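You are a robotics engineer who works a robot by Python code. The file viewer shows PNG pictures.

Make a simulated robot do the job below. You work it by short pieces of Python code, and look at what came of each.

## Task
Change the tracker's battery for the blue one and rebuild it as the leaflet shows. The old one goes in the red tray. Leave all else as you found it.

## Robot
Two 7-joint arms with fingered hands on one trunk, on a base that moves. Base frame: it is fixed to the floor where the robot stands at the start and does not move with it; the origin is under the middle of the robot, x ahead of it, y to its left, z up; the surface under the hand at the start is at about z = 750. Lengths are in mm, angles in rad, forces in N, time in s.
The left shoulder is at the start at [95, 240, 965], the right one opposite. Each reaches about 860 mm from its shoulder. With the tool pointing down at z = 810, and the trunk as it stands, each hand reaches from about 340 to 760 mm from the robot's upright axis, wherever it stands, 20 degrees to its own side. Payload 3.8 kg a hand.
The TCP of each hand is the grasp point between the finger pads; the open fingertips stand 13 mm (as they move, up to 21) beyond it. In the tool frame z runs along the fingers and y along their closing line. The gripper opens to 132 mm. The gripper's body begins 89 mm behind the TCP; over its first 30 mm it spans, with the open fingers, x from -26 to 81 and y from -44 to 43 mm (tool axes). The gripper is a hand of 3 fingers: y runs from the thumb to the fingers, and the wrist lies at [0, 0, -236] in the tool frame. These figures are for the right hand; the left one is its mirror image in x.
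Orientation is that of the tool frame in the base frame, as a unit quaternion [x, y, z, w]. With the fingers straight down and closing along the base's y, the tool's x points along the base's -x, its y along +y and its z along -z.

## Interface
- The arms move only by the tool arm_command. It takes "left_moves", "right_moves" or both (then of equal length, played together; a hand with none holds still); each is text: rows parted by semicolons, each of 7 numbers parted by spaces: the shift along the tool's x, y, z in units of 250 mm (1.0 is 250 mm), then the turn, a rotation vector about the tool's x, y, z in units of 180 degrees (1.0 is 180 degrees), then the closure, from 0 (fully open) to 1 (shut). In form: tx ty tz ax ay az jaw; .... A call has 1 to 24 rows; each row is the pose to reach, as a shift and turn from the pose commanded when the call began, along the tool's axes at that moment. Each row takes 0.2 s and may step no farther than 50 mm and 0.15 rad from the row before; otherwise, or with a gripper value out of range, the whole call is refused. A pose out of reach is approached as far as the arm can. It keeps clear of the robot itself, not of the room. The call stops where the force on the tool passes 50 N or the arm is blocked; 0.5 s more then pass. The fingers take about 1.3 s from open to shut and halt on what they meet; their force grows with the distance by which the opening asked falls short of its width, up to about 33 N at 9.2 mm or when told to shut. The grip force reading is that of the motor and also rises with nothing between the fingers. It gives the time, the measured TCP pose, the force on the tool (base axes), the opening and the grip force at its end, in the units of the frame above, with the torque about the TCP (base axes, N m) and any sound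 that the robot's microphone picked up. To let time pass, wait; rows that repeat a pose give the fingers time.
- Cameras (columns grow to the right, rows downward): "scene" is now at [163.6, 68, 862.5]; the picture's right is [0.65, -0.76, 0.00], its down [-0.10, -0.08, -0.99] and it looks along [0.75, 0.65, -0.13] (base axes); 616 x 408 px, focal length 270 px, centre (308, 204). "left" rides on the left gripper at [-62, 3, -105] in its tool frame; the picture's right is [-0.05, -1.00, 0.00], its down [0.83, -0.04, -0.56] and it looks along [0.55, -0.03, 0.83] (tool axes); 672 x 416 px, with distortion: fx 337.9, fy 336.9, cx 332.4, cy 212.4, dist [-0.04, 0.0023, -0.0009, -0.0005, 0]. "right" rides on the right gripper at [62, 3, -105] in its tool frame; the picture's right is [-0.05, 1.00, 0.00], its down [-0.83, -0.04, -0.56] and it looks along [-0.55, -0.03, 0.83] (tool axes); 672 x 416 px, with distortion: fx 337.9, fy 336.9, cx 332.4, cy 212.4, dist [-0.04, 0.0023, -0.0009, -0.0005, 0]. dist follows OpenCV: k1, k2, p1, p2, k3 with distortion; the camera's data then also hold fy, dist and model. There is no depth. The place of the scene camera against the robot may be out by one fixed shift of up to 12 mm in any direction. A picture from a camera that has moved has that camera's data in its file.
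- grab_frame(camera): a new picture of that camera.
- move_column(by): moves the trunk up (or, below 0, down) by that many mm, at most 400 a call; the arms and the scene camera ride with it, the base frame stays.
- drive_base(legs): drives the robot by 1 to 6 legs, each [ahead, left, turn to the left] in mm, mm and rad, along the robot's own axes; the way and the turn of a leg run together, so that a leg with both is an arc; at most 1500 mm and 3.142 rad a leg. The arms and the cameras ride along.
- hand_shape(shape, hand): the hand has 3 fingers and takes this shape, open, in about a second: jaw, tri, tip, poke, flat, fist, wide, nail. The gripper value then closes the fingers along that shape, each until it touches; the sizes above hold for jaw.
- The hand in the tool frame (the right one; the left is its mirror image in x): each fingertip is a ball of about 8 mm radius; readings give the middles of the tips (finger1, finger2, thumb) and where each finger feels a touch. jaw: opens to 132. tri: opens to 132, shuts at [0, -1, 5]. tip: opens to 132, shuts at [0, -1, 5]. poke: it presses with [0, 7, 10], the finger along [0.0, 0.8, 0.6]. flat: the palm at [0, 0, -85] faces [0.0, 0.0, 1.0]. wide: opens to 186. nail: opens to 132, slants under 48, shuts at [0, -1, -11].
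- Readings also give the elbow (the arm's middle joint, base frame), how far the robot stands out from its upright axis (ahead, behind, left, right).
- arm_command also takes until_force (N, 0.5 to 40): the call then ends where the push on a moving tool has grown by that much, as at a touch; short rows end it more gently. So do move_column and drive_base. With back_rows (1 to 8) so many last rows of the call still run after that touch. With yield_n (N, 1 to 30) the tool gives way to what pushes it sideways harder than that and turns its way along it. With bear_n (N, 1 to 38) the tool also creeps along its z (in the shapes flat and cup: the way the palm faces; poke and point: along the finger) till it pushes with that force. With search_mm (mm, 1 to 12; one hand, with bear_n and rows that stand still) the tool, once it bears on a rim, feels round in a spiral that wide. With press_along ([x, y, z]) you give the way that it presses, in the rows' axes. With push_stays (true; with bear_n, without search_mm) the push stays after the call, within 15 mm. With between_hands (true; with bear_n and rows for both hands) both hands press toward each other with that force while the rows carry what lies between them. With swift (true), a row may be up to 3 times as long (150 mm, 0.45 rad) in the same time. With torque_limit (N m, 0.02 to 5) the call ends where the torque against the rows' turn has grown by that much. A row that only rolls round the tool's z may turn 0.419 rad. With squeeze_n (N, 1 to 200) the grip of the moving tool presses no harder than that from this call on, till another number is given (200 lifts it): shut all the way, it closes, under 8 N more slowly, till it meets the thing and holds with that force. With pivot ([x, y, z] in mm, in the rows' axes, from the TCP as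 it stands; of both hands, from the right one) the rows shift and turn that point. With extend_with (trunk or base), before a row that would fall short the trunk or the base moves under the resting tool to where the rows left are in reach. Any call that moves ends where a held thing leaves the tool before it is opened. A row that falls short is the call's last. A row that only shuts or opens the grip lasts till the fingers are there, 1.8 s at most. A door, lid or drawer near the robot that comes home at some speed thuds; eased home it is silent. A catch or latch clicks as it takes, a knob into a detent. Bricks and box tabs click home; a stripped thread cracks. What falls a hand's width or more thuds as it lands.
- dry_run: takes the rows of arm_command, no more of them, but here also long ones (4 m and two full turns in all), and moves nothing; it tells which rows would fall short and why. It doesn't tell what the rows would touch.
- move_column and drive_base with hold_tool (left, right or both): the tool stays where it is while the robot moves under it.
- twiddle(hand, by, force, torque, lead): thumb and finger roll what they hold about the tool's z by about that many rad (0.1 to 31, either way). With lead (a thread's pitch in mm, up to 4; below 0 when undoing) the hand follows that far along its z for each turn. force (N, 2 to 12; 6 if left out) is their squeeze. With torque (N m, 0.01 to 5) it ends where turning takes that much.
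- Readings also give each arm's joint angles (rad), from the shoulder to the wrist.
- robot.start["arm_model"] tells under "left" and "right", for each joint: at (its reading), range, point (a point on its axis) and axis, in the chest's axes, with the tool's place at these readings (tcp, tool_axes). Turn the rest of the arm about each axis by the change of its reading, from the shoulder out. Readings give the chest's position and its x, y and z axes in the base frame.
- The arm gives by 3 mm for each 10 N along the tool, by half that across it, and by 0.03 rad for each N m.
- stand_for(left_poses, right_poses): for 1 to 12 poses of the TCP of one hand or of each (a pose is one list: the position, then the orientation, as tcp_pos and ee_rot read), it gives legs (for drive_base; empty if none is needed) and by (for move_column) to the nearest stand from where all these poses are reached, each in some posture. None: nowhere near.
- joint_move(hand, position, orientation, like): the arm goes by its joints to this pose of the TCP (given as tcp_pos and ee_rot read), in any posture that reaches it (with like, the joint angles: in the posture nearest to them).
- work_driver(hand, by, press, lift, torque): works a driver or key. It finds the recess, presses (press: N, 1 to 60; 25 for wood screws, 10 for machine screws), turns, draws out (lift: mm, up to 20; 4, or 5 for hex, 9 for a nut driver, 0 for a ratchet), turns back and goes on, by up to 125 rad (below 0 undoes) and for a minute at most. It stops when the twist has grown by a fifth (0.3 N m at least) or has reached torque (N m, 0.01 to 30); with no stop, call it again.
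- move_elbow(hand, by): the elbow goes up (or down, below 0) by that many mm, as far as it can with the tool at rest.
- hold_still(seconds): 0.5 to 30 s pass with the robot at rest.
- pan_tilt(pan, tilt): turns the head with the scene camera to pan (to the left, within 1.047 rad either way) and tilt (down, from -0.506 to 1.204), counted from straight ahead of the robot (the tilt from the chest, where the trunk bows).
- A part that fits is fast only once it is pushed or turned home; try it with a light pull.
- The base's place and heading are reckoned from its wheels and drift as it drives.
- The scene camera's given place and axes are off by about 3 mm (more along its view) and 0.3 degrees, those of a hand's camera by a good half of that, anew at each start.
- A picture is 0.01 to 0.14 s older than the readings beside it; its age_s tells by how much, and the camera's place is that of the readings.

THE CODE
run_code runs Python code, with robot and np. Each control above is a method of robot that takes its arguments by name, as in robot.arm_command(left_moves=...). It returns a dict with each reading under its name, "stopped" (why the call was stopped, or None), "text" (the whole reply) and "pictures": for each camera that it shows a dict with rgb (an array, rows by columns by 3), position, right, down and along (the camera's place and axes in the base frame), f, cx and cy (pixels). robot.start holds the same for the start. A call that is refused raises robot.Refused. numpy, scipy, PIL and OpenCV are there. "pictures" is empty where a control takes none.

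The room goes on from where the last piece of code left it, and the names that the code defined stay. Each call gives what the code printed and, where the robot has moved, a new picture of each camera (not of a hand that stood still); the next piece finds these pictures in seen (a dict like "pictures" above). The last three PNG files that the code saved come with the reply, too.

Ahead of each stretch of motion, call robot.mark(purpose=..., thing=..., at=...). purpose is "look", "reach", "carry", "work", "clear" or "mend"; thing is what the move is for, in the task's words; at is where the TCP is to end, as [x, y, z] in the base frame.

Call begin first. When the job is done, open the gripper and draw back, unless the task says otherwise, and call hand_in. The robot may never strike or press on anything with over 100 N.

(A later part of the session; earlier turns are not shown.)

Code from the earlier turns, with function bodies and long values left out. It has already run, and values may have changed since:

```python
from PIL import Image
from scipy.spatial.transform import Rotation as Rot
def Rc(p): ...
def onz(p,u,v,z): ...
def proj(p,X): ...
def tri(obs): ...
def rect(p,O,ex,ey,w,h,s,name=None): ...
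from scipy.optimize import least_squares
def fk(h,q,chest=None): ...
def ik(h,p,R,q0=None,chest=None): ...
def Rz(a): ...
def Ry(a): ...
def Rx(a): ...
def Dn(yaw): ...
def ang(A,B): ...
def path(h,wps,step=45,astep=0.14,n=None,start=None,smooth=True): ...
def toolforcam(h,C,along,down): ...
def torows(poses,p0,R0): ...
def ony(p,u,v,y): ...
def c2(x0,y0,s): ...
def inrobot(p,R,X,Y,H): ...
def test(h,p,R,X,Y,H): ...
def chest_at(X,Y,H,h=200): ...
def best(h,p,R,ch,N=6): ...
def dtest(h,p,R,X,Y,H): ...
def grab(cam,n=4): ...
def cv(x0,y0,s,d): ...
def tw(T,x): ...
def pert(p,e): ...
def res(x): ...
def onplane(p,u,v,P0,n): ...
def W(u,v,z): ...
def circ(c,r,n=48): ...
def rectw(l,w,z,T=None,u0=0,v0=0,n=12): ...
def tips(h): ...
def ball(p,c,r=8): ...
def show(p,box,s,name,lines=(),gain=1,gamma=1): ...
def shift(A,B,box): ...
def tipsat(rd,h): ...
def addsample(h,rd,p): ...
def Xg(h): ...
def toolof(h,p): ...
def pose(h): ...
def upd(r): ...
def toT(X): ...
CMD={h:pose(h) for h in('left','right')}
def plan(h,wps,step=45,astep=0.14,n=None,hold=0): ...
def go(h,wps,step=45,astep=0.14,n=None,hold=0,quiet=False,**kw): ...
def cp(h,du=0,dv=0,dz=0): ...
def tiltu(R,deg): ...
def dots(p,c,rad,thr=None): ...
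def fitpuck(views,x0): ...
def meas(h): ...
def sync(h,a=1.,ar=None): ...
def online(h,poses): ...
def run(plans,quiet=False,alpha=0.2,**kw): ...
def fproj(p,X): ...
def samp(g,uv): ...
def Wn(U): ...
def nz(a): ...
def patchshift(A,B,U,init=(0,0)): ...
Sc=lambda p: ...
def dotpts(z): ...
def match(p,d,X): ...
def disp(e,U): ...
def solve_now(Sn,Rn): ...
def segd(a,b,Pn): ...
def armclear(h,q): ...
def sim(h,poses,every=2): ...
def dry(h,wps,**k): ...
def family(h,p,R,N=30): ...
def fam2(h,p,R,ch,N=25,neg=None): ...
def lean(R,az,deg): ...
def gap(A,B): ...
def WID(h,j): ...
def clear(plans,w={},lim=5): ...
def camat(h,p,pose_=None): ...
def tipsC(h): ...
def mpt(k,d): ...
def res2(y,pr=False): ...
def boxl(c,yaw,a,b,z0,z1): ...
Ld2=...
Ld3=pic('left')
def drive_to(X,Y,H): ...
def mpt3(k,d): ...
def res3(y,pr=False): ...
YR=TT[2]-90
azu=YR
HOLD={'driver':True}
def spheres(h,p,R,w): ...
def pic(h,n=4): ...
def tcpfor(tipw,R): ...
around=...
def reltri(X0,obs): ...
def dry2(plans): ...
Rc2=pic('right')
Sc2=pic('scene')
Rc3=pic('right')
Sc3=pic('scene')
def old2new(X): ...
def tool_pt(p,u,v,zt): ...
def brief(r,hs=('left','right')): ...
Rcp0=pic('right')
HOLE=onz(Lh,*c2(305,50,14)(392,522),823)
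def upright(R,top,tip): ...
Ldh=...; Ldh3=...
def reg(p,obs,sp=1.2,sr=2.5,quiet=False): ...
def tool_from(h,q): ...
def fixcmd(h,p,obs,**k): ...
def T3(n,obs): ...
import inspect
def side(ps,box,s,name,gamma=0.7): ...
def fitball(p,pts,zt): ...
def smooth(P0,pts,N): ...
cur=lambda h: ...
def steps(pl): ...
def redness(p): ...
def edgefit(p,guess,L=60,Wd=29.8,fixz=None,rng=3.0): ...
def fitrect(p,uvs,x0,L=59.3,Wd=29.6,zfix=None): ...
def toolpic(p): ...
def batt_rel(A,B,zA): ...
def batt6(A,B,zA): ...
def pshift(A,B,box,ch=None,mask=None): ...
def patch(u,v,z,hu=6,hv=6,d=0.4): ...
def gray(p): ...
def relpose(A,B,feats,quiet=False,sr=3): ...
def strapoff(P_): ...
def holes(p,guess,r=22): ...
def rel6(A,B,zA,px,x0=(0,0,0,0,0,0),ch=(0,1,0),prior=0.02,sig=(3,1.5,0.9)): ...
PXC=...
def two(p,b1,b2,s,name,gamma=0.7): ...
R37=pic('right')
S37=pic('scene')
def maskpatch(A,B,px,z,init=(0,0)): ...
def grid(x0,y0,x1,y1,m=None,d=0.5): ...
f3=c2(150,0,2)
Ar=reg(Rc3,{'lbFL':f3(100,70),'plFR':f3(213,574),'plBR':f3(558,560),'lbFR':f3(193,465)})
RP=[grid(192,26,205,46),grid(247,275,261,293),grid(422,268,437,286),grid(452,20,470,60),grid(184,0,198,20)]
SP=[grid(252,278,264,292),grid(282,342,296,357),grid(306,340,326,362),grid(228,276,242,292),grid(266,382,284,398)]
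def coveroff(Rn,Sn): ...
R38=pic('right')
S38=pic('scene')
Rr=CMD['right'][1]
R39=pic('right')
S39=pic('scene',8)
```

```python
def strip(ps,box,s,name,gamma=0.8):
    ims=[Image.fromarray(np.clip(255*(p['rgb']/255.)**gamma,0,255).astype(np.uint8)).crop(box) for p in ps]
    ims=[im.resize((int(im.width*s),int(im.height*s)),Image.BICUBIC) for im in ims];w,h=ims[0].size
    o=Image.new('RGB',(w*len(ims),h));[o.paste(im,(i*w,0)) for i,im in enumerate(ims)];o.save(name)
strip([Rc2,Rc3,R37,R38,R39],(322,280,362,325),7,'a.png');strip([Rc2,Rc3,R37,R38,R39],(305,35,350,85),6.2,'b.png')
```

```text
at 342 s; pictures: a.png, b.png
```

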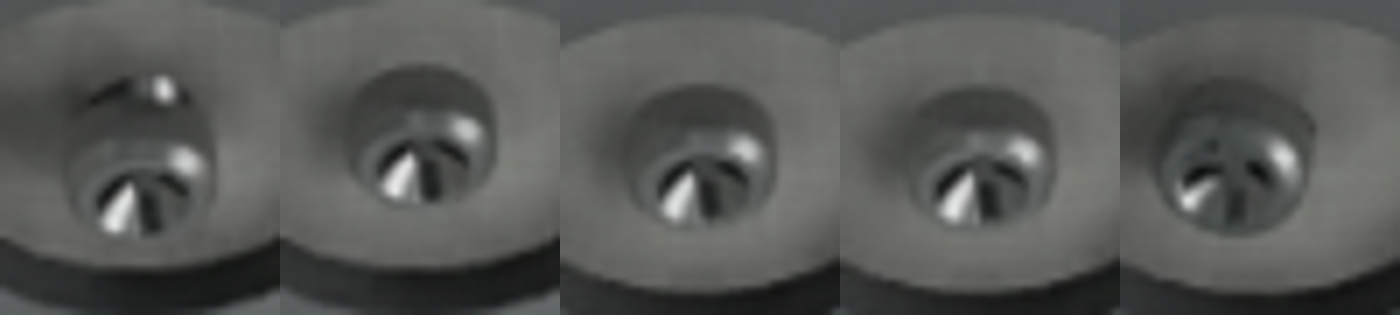

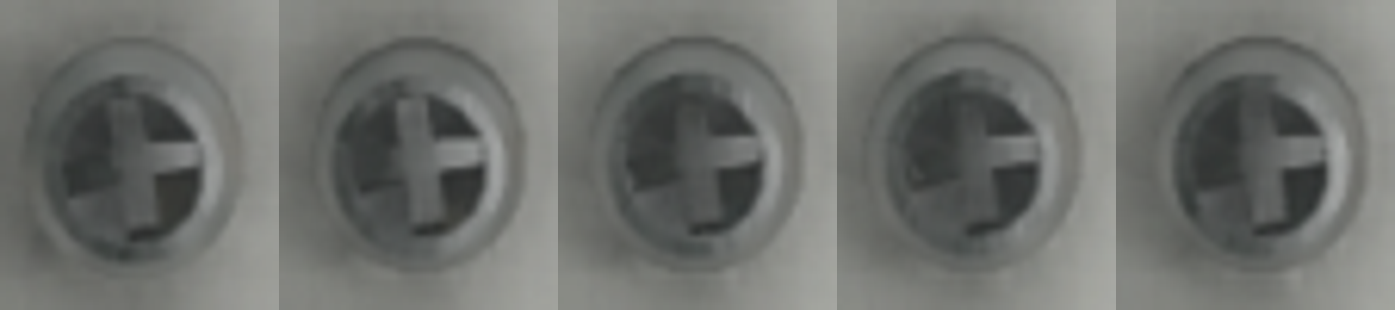

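```python
r=go('right',[(cp('right',0,0.3,-1.6),CMD['right'][1],1.)],n=2,alpha=0,until_force=2)
R40=pic('right');S40=pic('scene',8);coveroff(R40,S40)
strip([Rc2,R38,R39,R40],(322,280,362,325),8,'a.png');strip([Rc2,R38,R39,R40],(305,35,350,85),7,'b.png')
```

```text
right cmd [  0.2   0.2 803.6] meas-cmd [ 0.57 -0.55  2.09] deg 0.52
t=342.9
 right p=[303.8 256.4 805.7] uvz=[  0.77  -0.35 805.69] z=[-0.009, -0.001, -1.0] yaw=-72.21 Fuvz=[ 0.23 -0.6  -0.6 ] Tuvz=[0. 0. 0.] w=53.2 ff=12.1 q=[ 1.45  0.38 -1.53  1.82  1.28 -1.35  0.95] tips=[[12.2, 35.1, 5.5], [-12.0, 35.6, 5.1], [0.0, -35.0, 4.1]]
  | right_touch: [[11.7, 29.4, 5.1], [-11.5, 28.9, 4.7], [-0.5, -29.5, 4.2]]
right cam: L,R vs Rc3 [[-0.45, -0.1, -3.4], [-0.45, -0.55, -2.61]] hand [-0.73 -0.57 -4.18]
scene vs Sc2 [([-0.71, -0.43], np.float64(0.03)), ([-1.3, -2.05], np.float64(0.66)), ([-0.84, -0.51], np.float64(0.04)), ([-2.48, -0.21], np.float64(0.09))]
scene vs Sc3 [([-0.19, -0.56], np.float64(0.04)), ([-1.78, 3.02], np.float64(0.17)), ([-0.69, -0.46], np.float64(0.05)), ([0.4, 0.14], np.float64(0.12))]
at 343 s; pictures: scene, a.png, b.png
```

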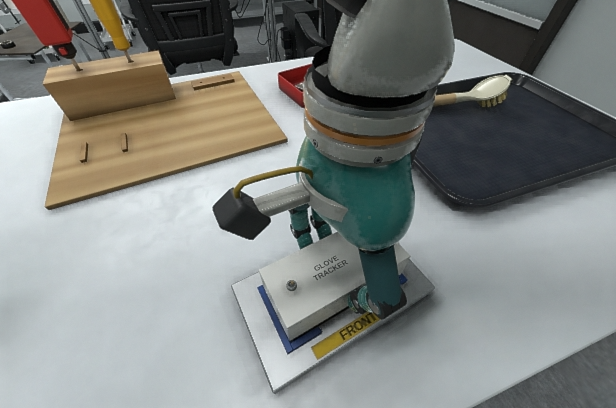

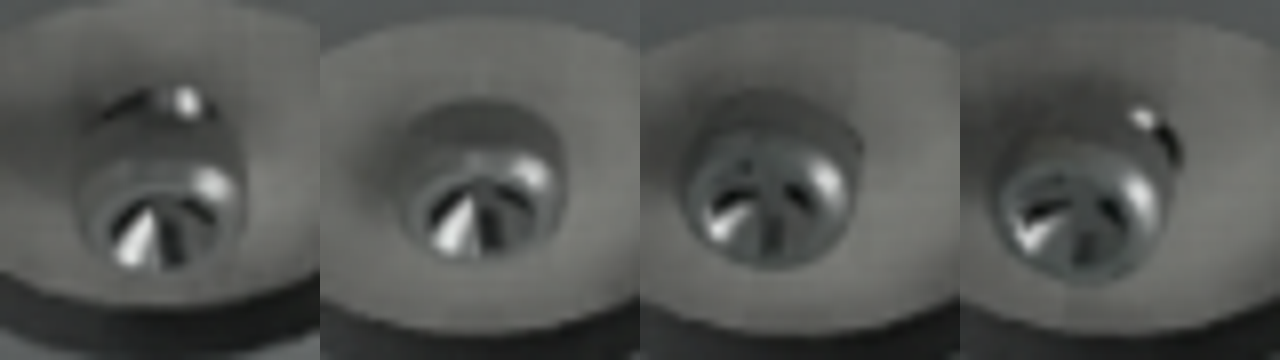

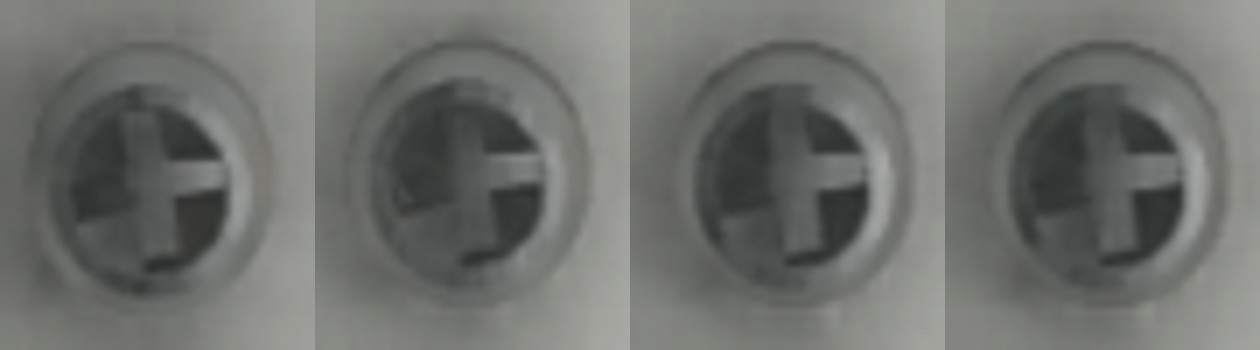

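```python
robot.mark(purpose='mend',thing='cover (right screw missed its post)',at=cp('right',0.2,0.2,4.5).tolist())
r=go('right',[(cp('right',0.2,0.2,4.5),CMD['right'][1],1.)],n=3,alpha=0)
R41=pic('right');S41=pic('scene',8);coveroff(R41,S41)
strip([Rc2,R38,R40,R41],(322,280,362,325),8,'a.png');strip([Rc2,R38,R40,R41],(305,35,350,85),7,'b.png')
```

```text
right cmd [  0.4   0.4 808.1] meas-cmd [-0.19 -0.86  1.69] deg 0.53
t=343.8
 right p=[303.5 256.9 809.8] uvz=[  0.21  -0.46 809.79] z=[-0.009, -0.0, -1.0] yaw=-72.23 Fuvz=[ 0.28  0.54 -0.4 ] Tuvz=[ 0.02  0.   -0.01] w=53.2 ff=11.9 q=[ 1.45  0.39 -1.53  1.83  1.29 -1.35  0.95] tips=[[12.2, 35.1, 5.5], [-12.0, 35.6, 5.1], [0.0, -35.0, 4.1]]
  | right_touch: [[11.6, 28.4, 5.0], [-11.8, 28.6, 4.9], [-0.2, -28.6, 3.8]]
right cam: L,R vs Rc3 [[1.46, -0.36, 0.88], [1.45, -1.32, 0.79]] hand [ 1.32 -1.16 -0.7 ]
scene vs Sc2 [([-0.18, -0.85], np.float64(0.06)), ([-0.79, -4.23], np.float64(0.95)), ([-0.16, -0.76], np.float64(0.04)), ([0.14, 1.57], np.float64(0.22))]
scene vs Sc3 [([0.43, -0.92], np.float64(0.05)), ([-1.79, 1.54], np.float64(0.24)), ([-0.02, -0.7], np.float64(0.05)), ([0.31, -0.27], np.float64(0.02))]
at 344 s; pictures: scene, right, a.png, b.png
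```

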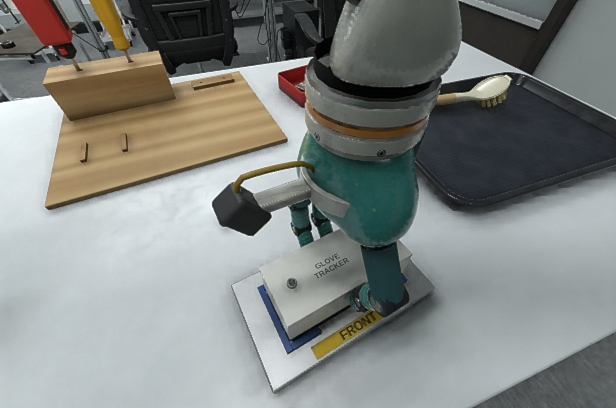

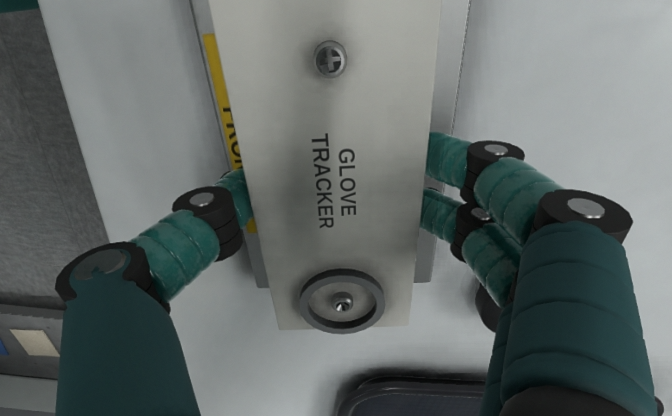

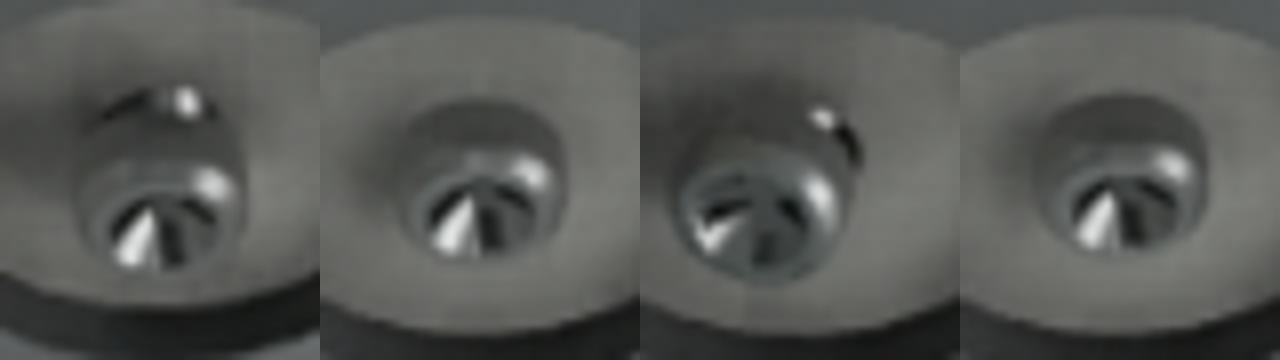

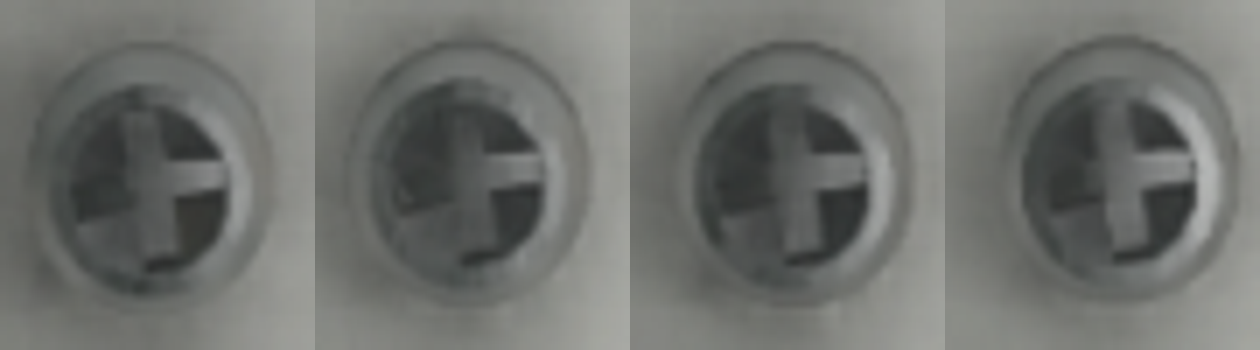

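```python
Rr=Rz(0.35)@CMD['right'][1]
r=go('right',[(cp('right',0,0.55,-0.3),Rr,1.)],n=2,alpha=0)
R42=pic('right');S42=pic('scene',8);coveroff(R42,S42)
strip([Rc2,R38,R41,R42],(322,280,362,325),8,'a.png');strip([Rc2,R38,R41,R42],(305,35,350,85),7,'b.png')
```

```text
right cmd [  0.4    0.95 807.8 ] meas-cmd [-0.9  -0.4   1.69] deg 0.52
t=344.4
 right p=[304.2 257.9 809.5] uvz=[ -0.5    0.55 809.49] z=[-0.01, -0.001, -1.0] yaw=-72.18 Fuvz=[ 0.03  0.1  -1.2 ] Tuvz=[-0.    0.02 -0.01] w=53.2 ff=12.0 q=[ 1.45  0.38 -1.53  1.82  1.29 -1.35  0.95] tips=[[12.2, 35.1, 5.5], [-12.0, 35.6, 5.1], [0.0, -35.0, 4.1]]
  | right_touch: [[11.6, 29.2, 4.8], [-11.6, 29.8, 5.1], [-0.3, -29.2, 3.6]]
right cam: L,R vs Rc3 [[-1.12, 0.74, 0.52], [-1.12, 0.95, 1.06]] hand [-1.19  0.52 -0.74]
scene vs Sc2 [([-0.53, 0.58], np.float64(0.04)), ([-1.29, -4.21], np.float64(0.76)), ([-0.69, 0.54], np.float64(0.05)), ([-2.08, 2.02], np.float64(0.21))]
scene vs Sc3 [([0.0, 0.48], np.float64(0.04)), ([-0.88, 2.7], np.float64(0.13)), ([-0.55, 0.54], np.float64(0.05)), ([-0.41, 0.88], np.float64(0.02))]
at 344 s; pictures: scene, a.png, b.png
```

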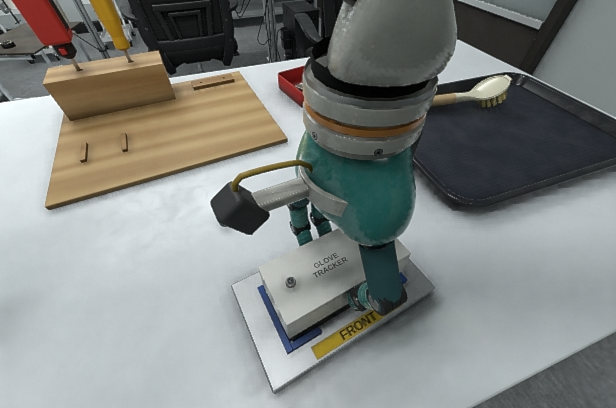

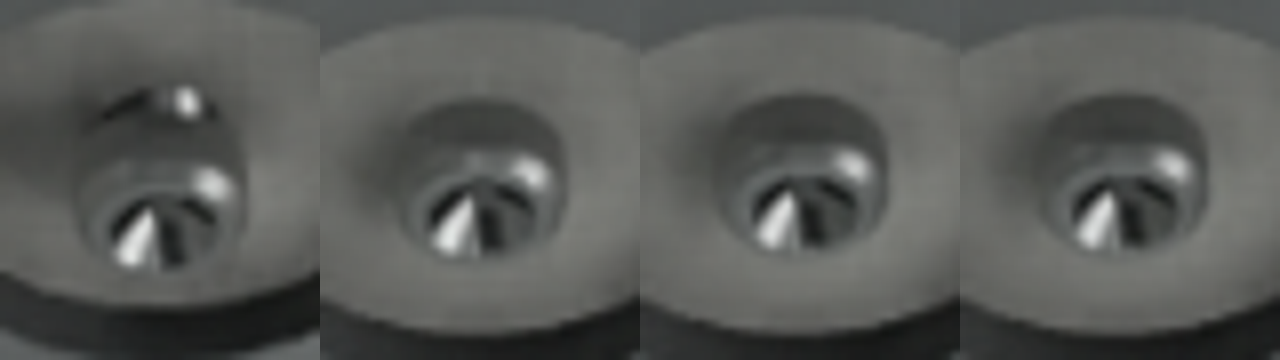

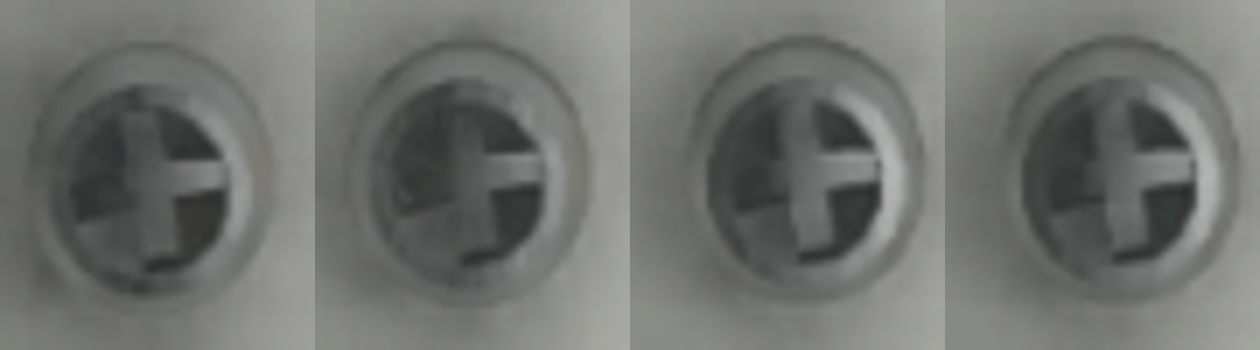

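```python
Rr=Rz(0.45)@CMD['right'][1]
r=go('right',[(cp('right',0.2,-0.55,-0.4),Rr,1.)],n=2,alpha=0)
R43=pic('right');S43=pic('scene',8);coveroff(R43,S43)
strip([Rc2,R38,R42,R43],(322,280,362,325),8,'a.png');strip([Rc2,R38,R42,R43],(305,35,350,85),7,'b.png')
```

```text
right cmd [  0.6   0.4 807.4] meas-cmd [ 0.74 -1.23  1.49] deg 0.41
t=345.3
 right p=[303.5 255.7 808.9] uvz=[  1.34  -0.83 808.89] z=[-0.007, -0.001, -1.0] yaw=-71.76 Fuvz=[ 0.73 -0.34 -1.3 ] Tuvz=[ 0.   -0.03  0.  ] w=53.2 ff=12.1 q=[ 1.45  0.39 -1.53  1.83  1.29 -1.35  0.94] tips=[[12.2, 35.1, 5.5], [-12.0, 35.6, 5.1], [0.0, -35.0, 4.1]]
  | right_touch: [[12.6, 29.2, 5.2], [-12.4, 29.8, 5.4], [0.1, -29.3, 3.4]]
right cam: L,R vs Rc3 [[-0.82, -0.72, 0.28], [-0.82, 0.39, 0.83]] hand [-0.88 -0.49 -0.98]
scene vs Sc2 [([-0.2, -1.01], np.float64(0.05)), ([-1.32, -4.02], np.float64(0.76)), ([-0.49, -0.53], np.float64(0.04)), ([-2.65, 1.69], np.float64(0.31))]
scene vs Sc3 [([0.44, -1.06], np.float64(0.04)), ([-1.57, 2.2], np.float64(0.19)), ([-0.38, -0.51], np.float64(0.05)), ([-0.17, 0.73], np.float64(0.03))]
at 345 s; pictures: scene, a.png, b.png
```

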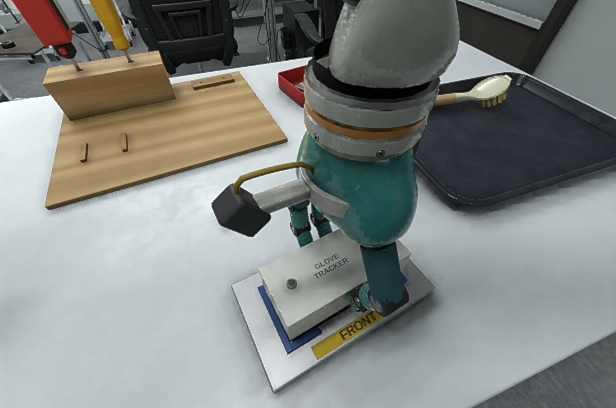

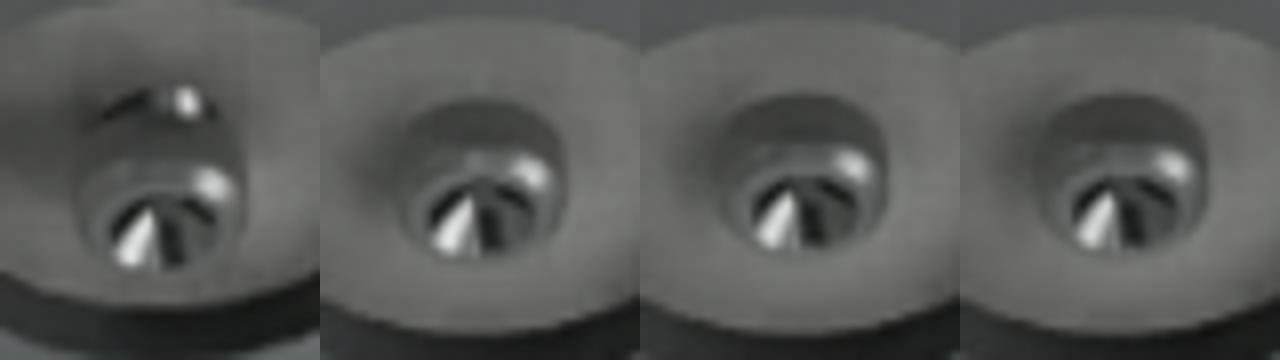

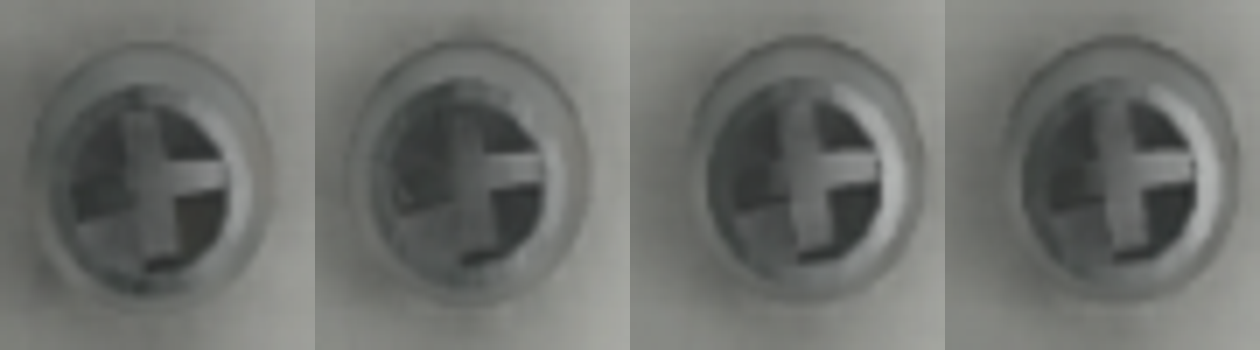

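```python
robot.mark(purpose='work',thing='cover onto the base',at=cp('right',0,0,-7).tolist())
r=go('right',[(cp('right',0.05,0.1,-3.5),CMD['right'][1],1.)],n=3,alpha=0,until_force=2)
R44=pic('right');S44=pic('scene',8);coveroff(R44,S44)
strip([Rc2,R38,R43,R44],(322,280,362,325),8,'a.png');strip([Rc2,R38,R43,R44],(305,35,350,85),7,'b.png')
```

```text
right cmd [  0.65   0.5  803.9 ] meas-cmd [0.21 0.2  2.06] deg 0.56
t=346.1
 right p=[304.8 256.7 806. ] uvz=[  0.86   0.7  805.96] z=[-0.01, -0.002, -1.0] yaw=-71.69 Fuvz=[-0.43 -1.33 -0.9 ] Tuvz=[ 0.    0.01 -0.01] w=53.2 ff=11.4 q=[ 1.45  0.38 -1.53  1.82  1.28 -1.35  0.94] tips=[[12.2, 35.1, 5.5], [-12.0, 35.6, 5.1], [0.0, -35.0, 4.1]]
  | right_touch: [[13.0, 30.0, 4.6], [-11.6, 28.7, 5.2], [-0.1, -28.8, 3.8]]
right cam: L,R vs Rc3 [[-1.19, -0.6, -2.57], [-1.2, 0.66, -1.82]] hand [-1.23 -0.27 -3.74]
scene vs Sc2 [([-0.07, -1.05], np.float64(0.03)), ([-1.4, -2.42], np.float64(0.73)), ([-0.41, -0.45], np.float64(0.02)), ([-0.57, 1.97], np.float64(0.14))]
scene vs Sc3 [([0.55, -1.09], np.float64(0.04)), ([-1.86, 2.2], np.float64(0.17)), ([-0.34, -0.44], np.float64(0.03)), ([0.13, 0.29], np.float64(0.04))]
at 346 s; pictures: scene, a.png, b.png
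```

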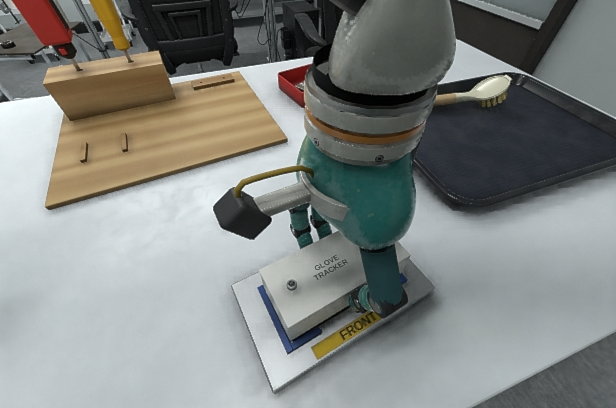

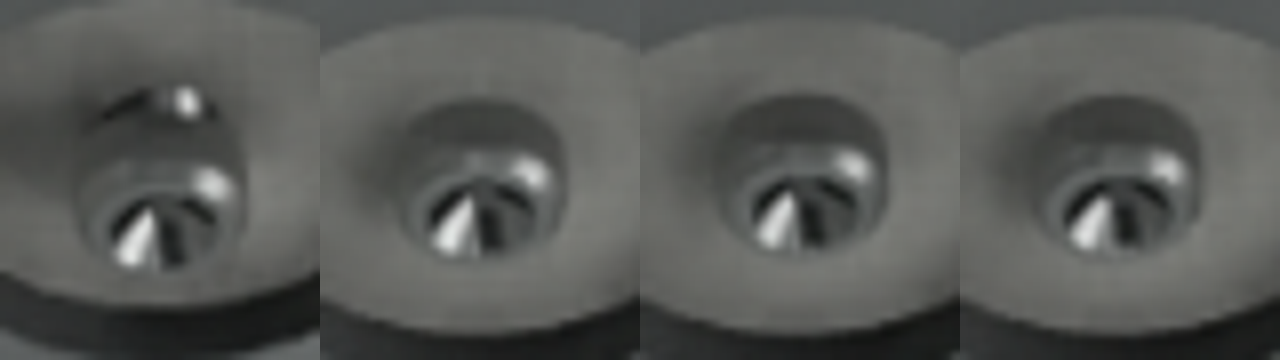

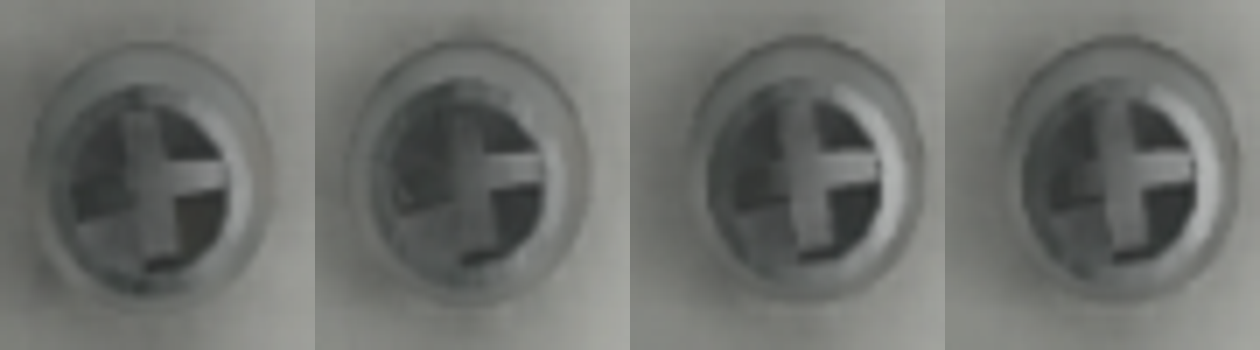

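```python
R0_=CMD['right'][1];R1_=Rz(-0.8)@R0_
r=run({'right':[(cp('right',0,0,-1.2),R0_,1.),(cp('right',0,0.1,-2.2),Rz(-0.4)@R0_,1.),(cp('right',0,0.2,-3.2),R1_,1.),(cp('right',0,0.2,-4.2),R1_,1.),(cp('right',0,0.2,-5.2),R1_,1.),(cp('right',0,0.2,-6.2),R1_,1.),(cp('right',0,0.2,-7.2),R1_,1.)]},alpha=0,until_force=4)
R45=pic('right');S45=pic('scene',8);coveroff(R45,S45)
strip([Rc2,R44,R45],(322,280,362,330),8,'a.png');strip([Rc2,R44,R45],(305,35,350,85),7,'b.png');side([Sc2,S45],(235,225,425,375),3.6,'c.png',0.7)
```

```text
right cmd [  0.65   0.69 800.84] meas-cmd [-0.38 -0.44 -0.04] deg 0.49
t=348.2
 right p=[304.2 257.1 800.8] uvz=[  0.27   0.25 800.8 ] z=[-0.008, -0.001, -1.0] yaw=-72.24 Fuvz=[-0.29  0.09  0.9 ] Tuvz=[ 0.02 -0.04 -0.02] w=53.2 ff=12.0 q=[ 1.44  0.38 -1.54  1.81  1.28 -1.34  0.94] tips=[[12.2, 35.1, 5.5], [-12.0, 35.6, 5.1], [0.0, -35.0, 4.1]]
  | right_touch: [[12.5, 28.4, 4.9], [-11.9, 29.2, 5.4], [0.2, -28.8, 4.4]]
  STOPPED: stopped in row 7 (right hand): the force on the tool changed by as much as was asked; the commanded pose now l
right cam: L,R vs Rc3 [[-0.23, 0.41, -8.19], [-0.23, 0.57, -7.16]] hand [-0.68  0.44 -8.79]
scene vs Sc2 [([-0.01, 0.42], np.float64(0.03)), ([-0.5, 0.45], np.float64(0.49)), ([-0.1, 0.45], np.float64(0.04)), ([0.27, 0.91], np.float64(0.04))]
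scene vs Sc3 [([0.53, 0.3], np.float64(0.03)), ([0.25, 4.28], np.float64(0.18)), ([0.01, 0.45], np.float64(0.04)), ([0.17, -2.36], np.float64(0.25))]
at 348 s; pictures: scene, right, a.png, b.png, c.png
```

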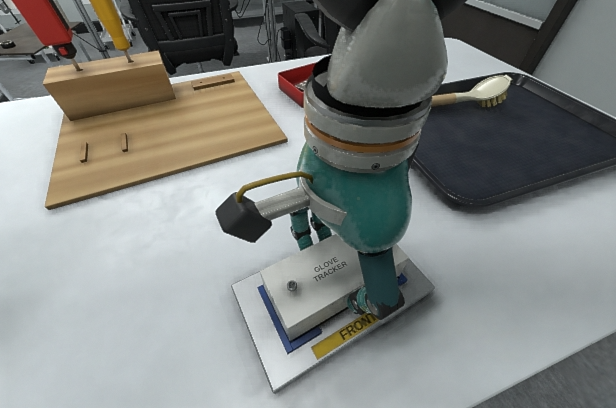

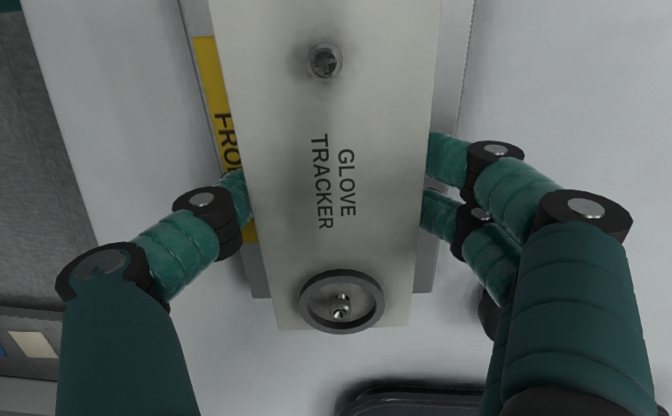

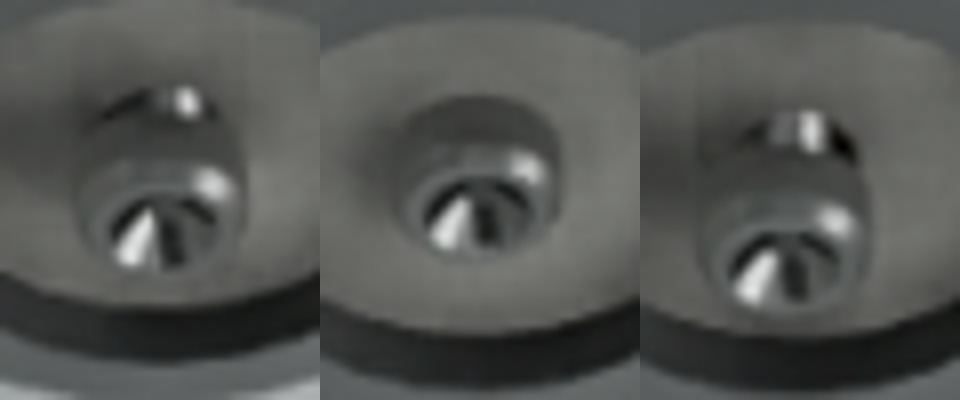

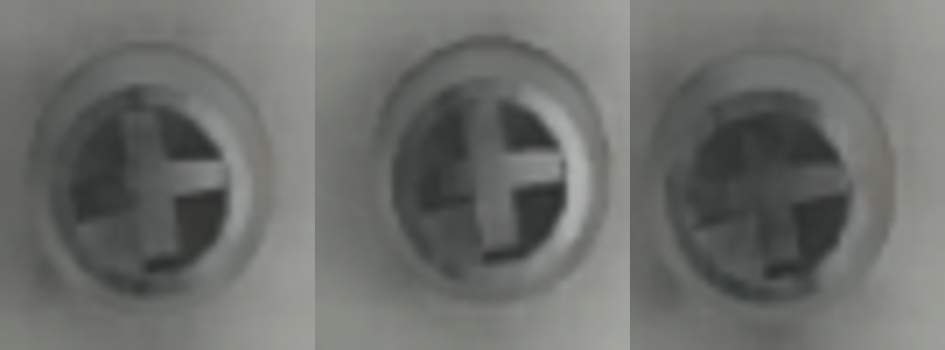

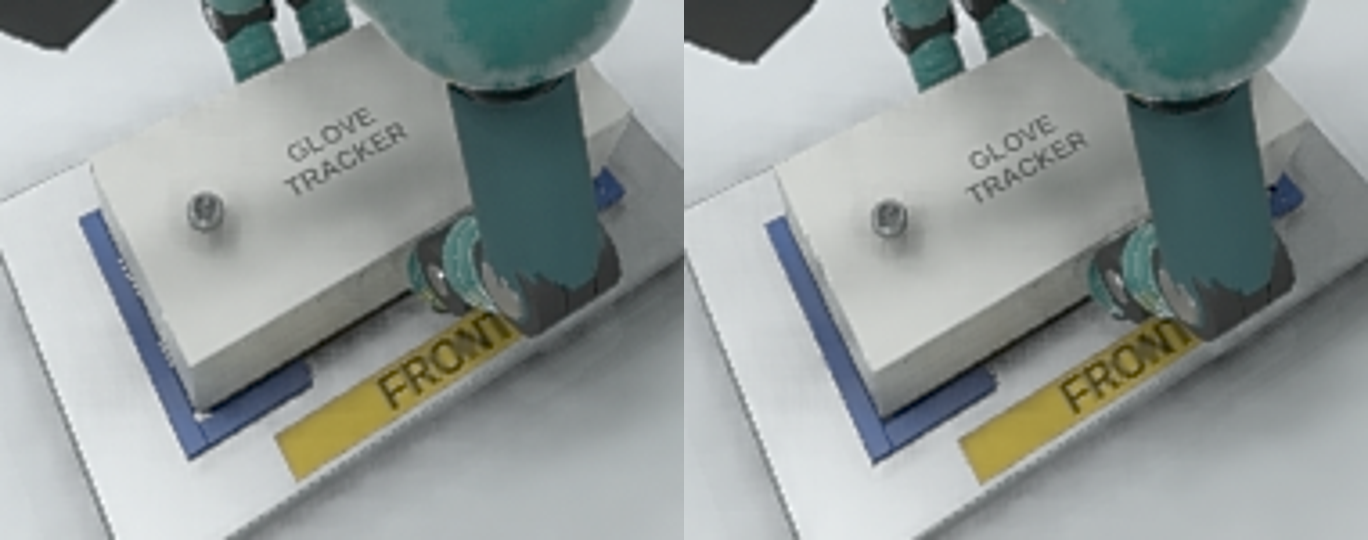

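```python
L46=pic('left')
f=around(L46,onz(L46,328,130,980),75,7,'a.png')
print(CMD['left'][0],meas('left')[0],HOLD)
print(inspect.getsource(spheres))
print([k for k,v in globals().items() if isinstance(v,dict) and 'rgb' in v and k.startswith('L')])
```

```text
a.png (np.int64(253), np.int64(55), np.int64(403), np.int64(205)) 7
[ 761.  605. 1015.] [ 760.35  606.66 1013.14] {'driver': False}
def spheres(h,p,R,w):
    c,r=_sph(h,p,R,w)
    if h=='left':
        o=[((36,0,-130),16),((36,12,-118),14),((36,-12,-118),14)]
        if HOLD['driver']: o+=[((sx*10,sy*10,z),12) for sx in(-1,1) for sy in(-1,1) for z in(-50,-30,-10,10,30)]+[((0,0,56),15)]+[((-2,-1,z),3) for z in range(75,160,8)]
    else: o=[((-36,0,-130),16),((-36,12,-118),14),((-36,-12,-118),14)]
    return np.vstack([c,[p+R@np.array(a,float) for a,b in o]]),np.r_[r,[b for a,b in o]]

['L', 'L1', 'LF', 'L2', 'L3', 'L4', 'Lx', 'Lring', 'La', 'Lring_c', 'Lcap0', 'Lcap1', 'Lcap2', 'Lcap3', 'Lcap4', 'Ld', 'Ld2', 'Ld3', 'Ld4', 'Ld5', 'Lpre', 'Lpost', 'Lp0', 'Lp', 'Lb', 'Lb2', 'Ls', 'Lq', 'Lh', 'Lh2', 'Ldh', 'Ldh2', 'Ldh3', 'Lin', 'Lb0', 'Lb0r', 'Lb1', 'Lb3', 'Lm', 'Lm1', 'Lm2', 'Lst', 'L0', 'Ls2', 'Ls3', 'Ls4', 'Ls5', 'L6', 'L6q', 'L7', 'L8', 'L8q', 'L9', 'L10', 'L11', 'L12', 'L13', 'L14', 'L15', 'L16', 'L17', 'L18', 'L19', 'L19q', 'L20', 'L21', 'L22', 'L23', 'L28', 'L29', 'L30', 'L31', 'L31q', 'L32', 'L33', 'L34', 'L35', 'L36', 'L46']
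at 348 s; pictures: a.png
```

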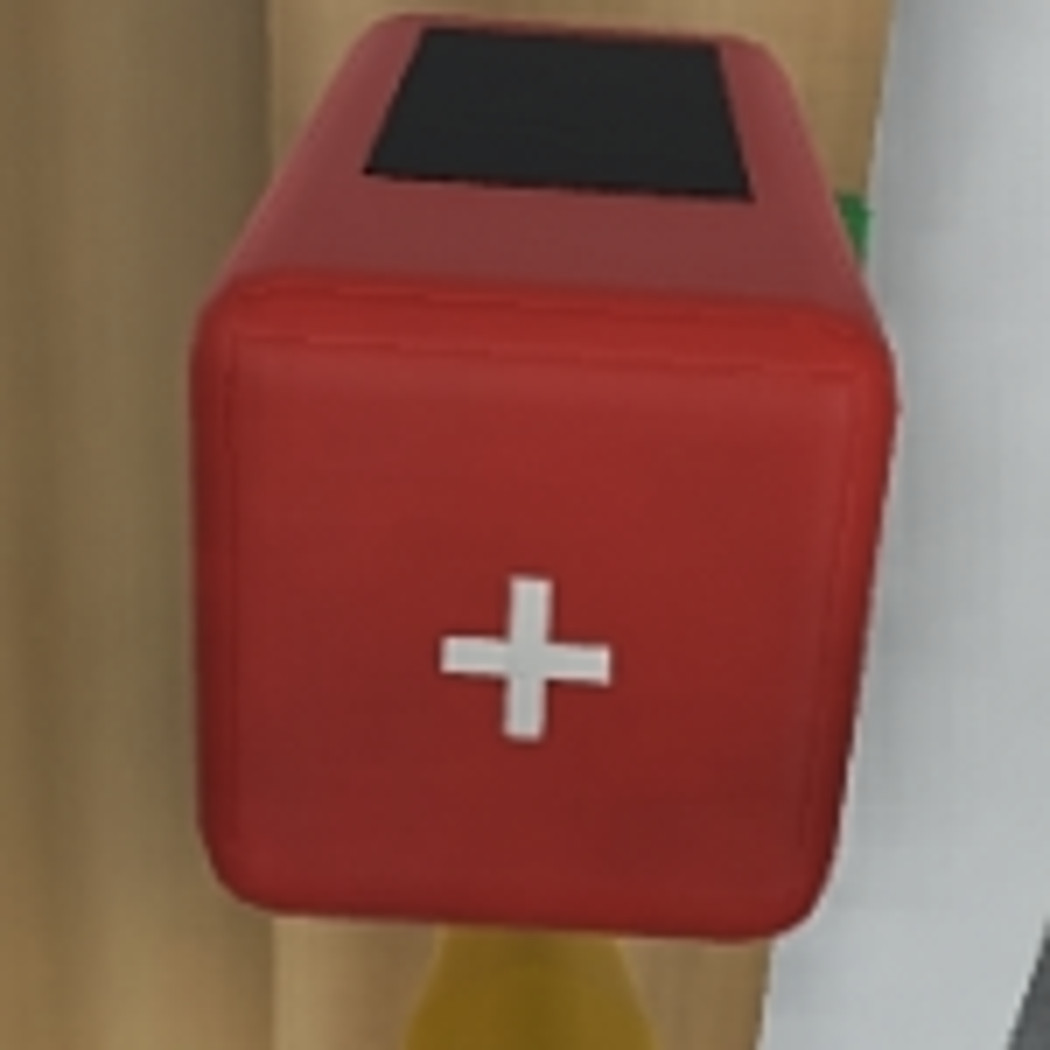

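```python
sync('left',0.7);L46=pic('left')
for z in(978,980,982,984):
    c=onz(L46,*f(527,659),z);a=onz(L46,*f(192,500),z-3);b=onz(L46,*f(882,540),z-3);print(z,c.round(1),np.linalg.norm(a-b).round(1))
l=[onz(L46,*f(*q),977) for q in((192,400),(200,800),(895,420),(842,830))];print([np.degrees(np.arctan2(*(l[i+1]-l[i])[[1,0]]))+180 for i in(0,2)])
for nm in('Ld','Ld2','Ld3','Ld4','Ld5','Ldh','Ldh2','Ldh3'): print(nm,globals()[nm]['tool'][0].round(1))
ims=[Image.fromarray(globals()[nm]['rgb']) for nm in('Ld2','Ld3','Ld4','Ld5')];o=Image.new('RGB',(1344,832));[o.paste(im,((i%2)*672,(i//2)*416)) for i,im in enumerate(ims)];o.save('a.png')
```

```text
978 [758.6 606.7 978. ] 43.5
980 [758.4 607.6 980. ] 42.9
982 [758.2 608.4 982. ] 42.3
984 [757.9 609.2 984. ] 41.7
[np.float64(103.98799420142802), np.float64(104.86037378364944)]
Ld [ 660.1  589.9 1060.2]
Ld2 [761.7 606.7 999.9]
Ld3 [764.1 605.4 920.3]
Ld4 [763.9 605.7 920.4]
Ld5 [ 764.   605.3 1000.5]
Ldh [763.3 606.3 920.3]
Ldh2 [763.2 606.3 920.2]
Ldh3 [ 762.9  606.5 1004. ]
at 348 s; pictures: a.png
```

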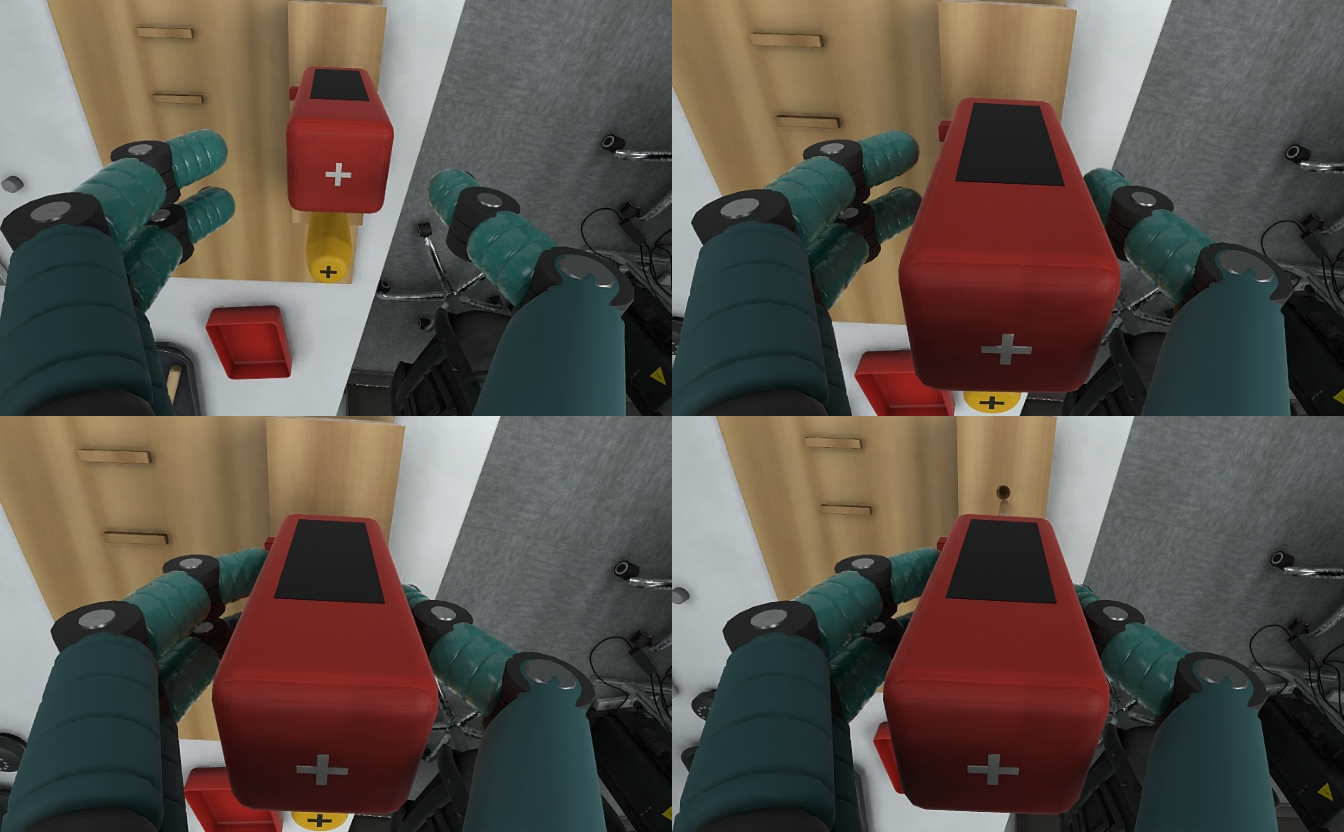

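```python
def cross(p,u,v,r=26):
    a=p['rgb'].astype(float);yy,xx=np.mgrid[v-r:v+r,u-r:u+r];m=a[yy,xx,1]/(a[yy,xx,0]+1);lo,hi=np.percentile(m,[30,97]);w=np.clip((m-lo)/(hi-lo),0,1);w=np.clip((w-.2)/.6,0,1)
    return xx,yy,w
def crossz(p,u,v,z,r=26):
    xx,yy,w=cross(p,u,v,r);k=w>0.01;X=np.array([onz(p,a,b,z) for a,b in zip(xx[k],yy[k])]);w=w[k];c=(X*w[:,None]).sum(0)/w.sum()
    return c.round(1),np.sqrt((((X-c)**2).sum(1)*w).sum()/w.sum()).round(3)
for z in(978,981,984):
    print(z,'Ld2',crossz(Ld2,338,174,z),'now',crossz(L46,328,147,z),'Ld3',crossz(Ld3,335,349,z,36),'Ldh',crossz(Ldh,322,352,z,36))
side([Ldh3,L46],(250,30,420,230),4,'a.png',0.8)
```

```text
978 Ld2 (array([765.5, 603.9, 978. ]), np.float64(3.307)) now (array([758.6, 606.8, 978. ]), np.float64(3.379)) Ld3 (array([766.7, 599.7, 978. ]), np.float64(3.553)) Ldh (array([763.7, 595.8, 978. ]), np.float64(3.892))
981 Ld2 (array([765. , 605.4, 981. ]), np.float64(3.227)) now (array([758.2, 608. , 981. ]), np.float64(3.307)) Ld3 (array([765.3, 604. , 981. ]), np.float64(3.316)) Ldh (array([762.7, 600.3, 981. ]), np.float64(3.643))
984 Ld2 (array([764.5, 606.8, 984. ]), np.float64(3.147)) now (array([757.9, 609.3, 984. ]), np.float64(3.235)) Ld3 (array([763.9, 608.2, 984. ]), np.float64(3.079)) Ldh (array([761.7, 604.8, 984. ]), np.float64(3.395))
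at 348 s; pictures: a.png
```

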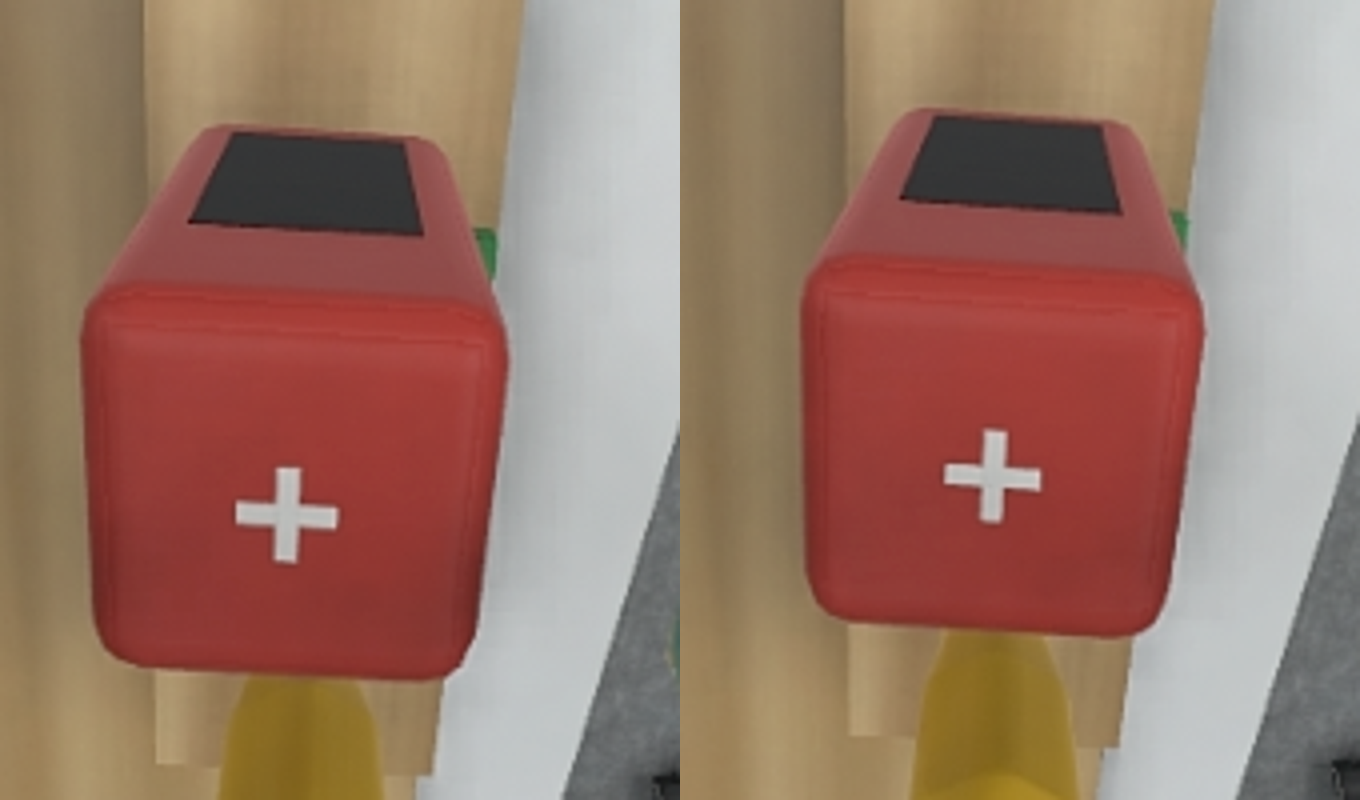

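```python
top=np.array([757.8,609.8,985.5]);d=(HOLE-top);d/=np.linalg.norm(d)
RD=Rot.from_rotvec(np.cross([0,0,-1.],d)).as_matrix()@Dn(104.4);PD=top+d*(985.5-922)/-d[2];print(d,PD)
Rr=CMD['right'][1];RV=lean(Dn(YR),azu,68)
pr=[(CMD['right'][0],Rr,0.46)]*2+smooth((CMD['right'][0],Rr,0.46),[(cp('right',0,0,36),Rr,0.455),(W(45,0,872),lean(Dn(YR),azu,18),0.455),(W(150,10,930),RV,0.455)],15)
plf=smooth(cur('left'),[(top-d*15,RD,0.48),(PD,RD,0.5)],15)
pl={'left':plf,'right':pr};steps(pl);ok,g=clear(pl)
if ok and dry2(pl):
    robot.mark(purpose='reach',thing='electric driver (right hand clears the cover)',at=PD.tolist())
    r=run(pl)
    L47=pic('left');R47=pic('right');S47=pic('scene')
    side([Ld3,L47],(150,60,520,416),1.8,'a.png',0.8)
    show(S47,(245,215,425,365),7,'b.png',gamma=0.8)
```

```text
[ 0.03 -0.02 -1.  ] [759.51 608.27 922.  ]
left 15 max step 8 mm 0.013 rad
right 17 max step 36 mm 0.264 rad
gaps [456, 456, 456, 455, 451, 450, 450, 452, 458, 468, 481, 487, 509, 522, 534, 541, 544]
['every row is in reach']
Traceback (most recent call last):
  File "code185", line 9, in <module>
    r=run(pl)
  File "code28", line 22, in run
    r=upd(robot.arm_command(**args,**kw))
          ~~~~~~~~~~~~~~~~~^^^^^^^^^^^^^
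Refused: row 6 steps farther than a row can; nothing moved
at 348 s; pictures: scene
```

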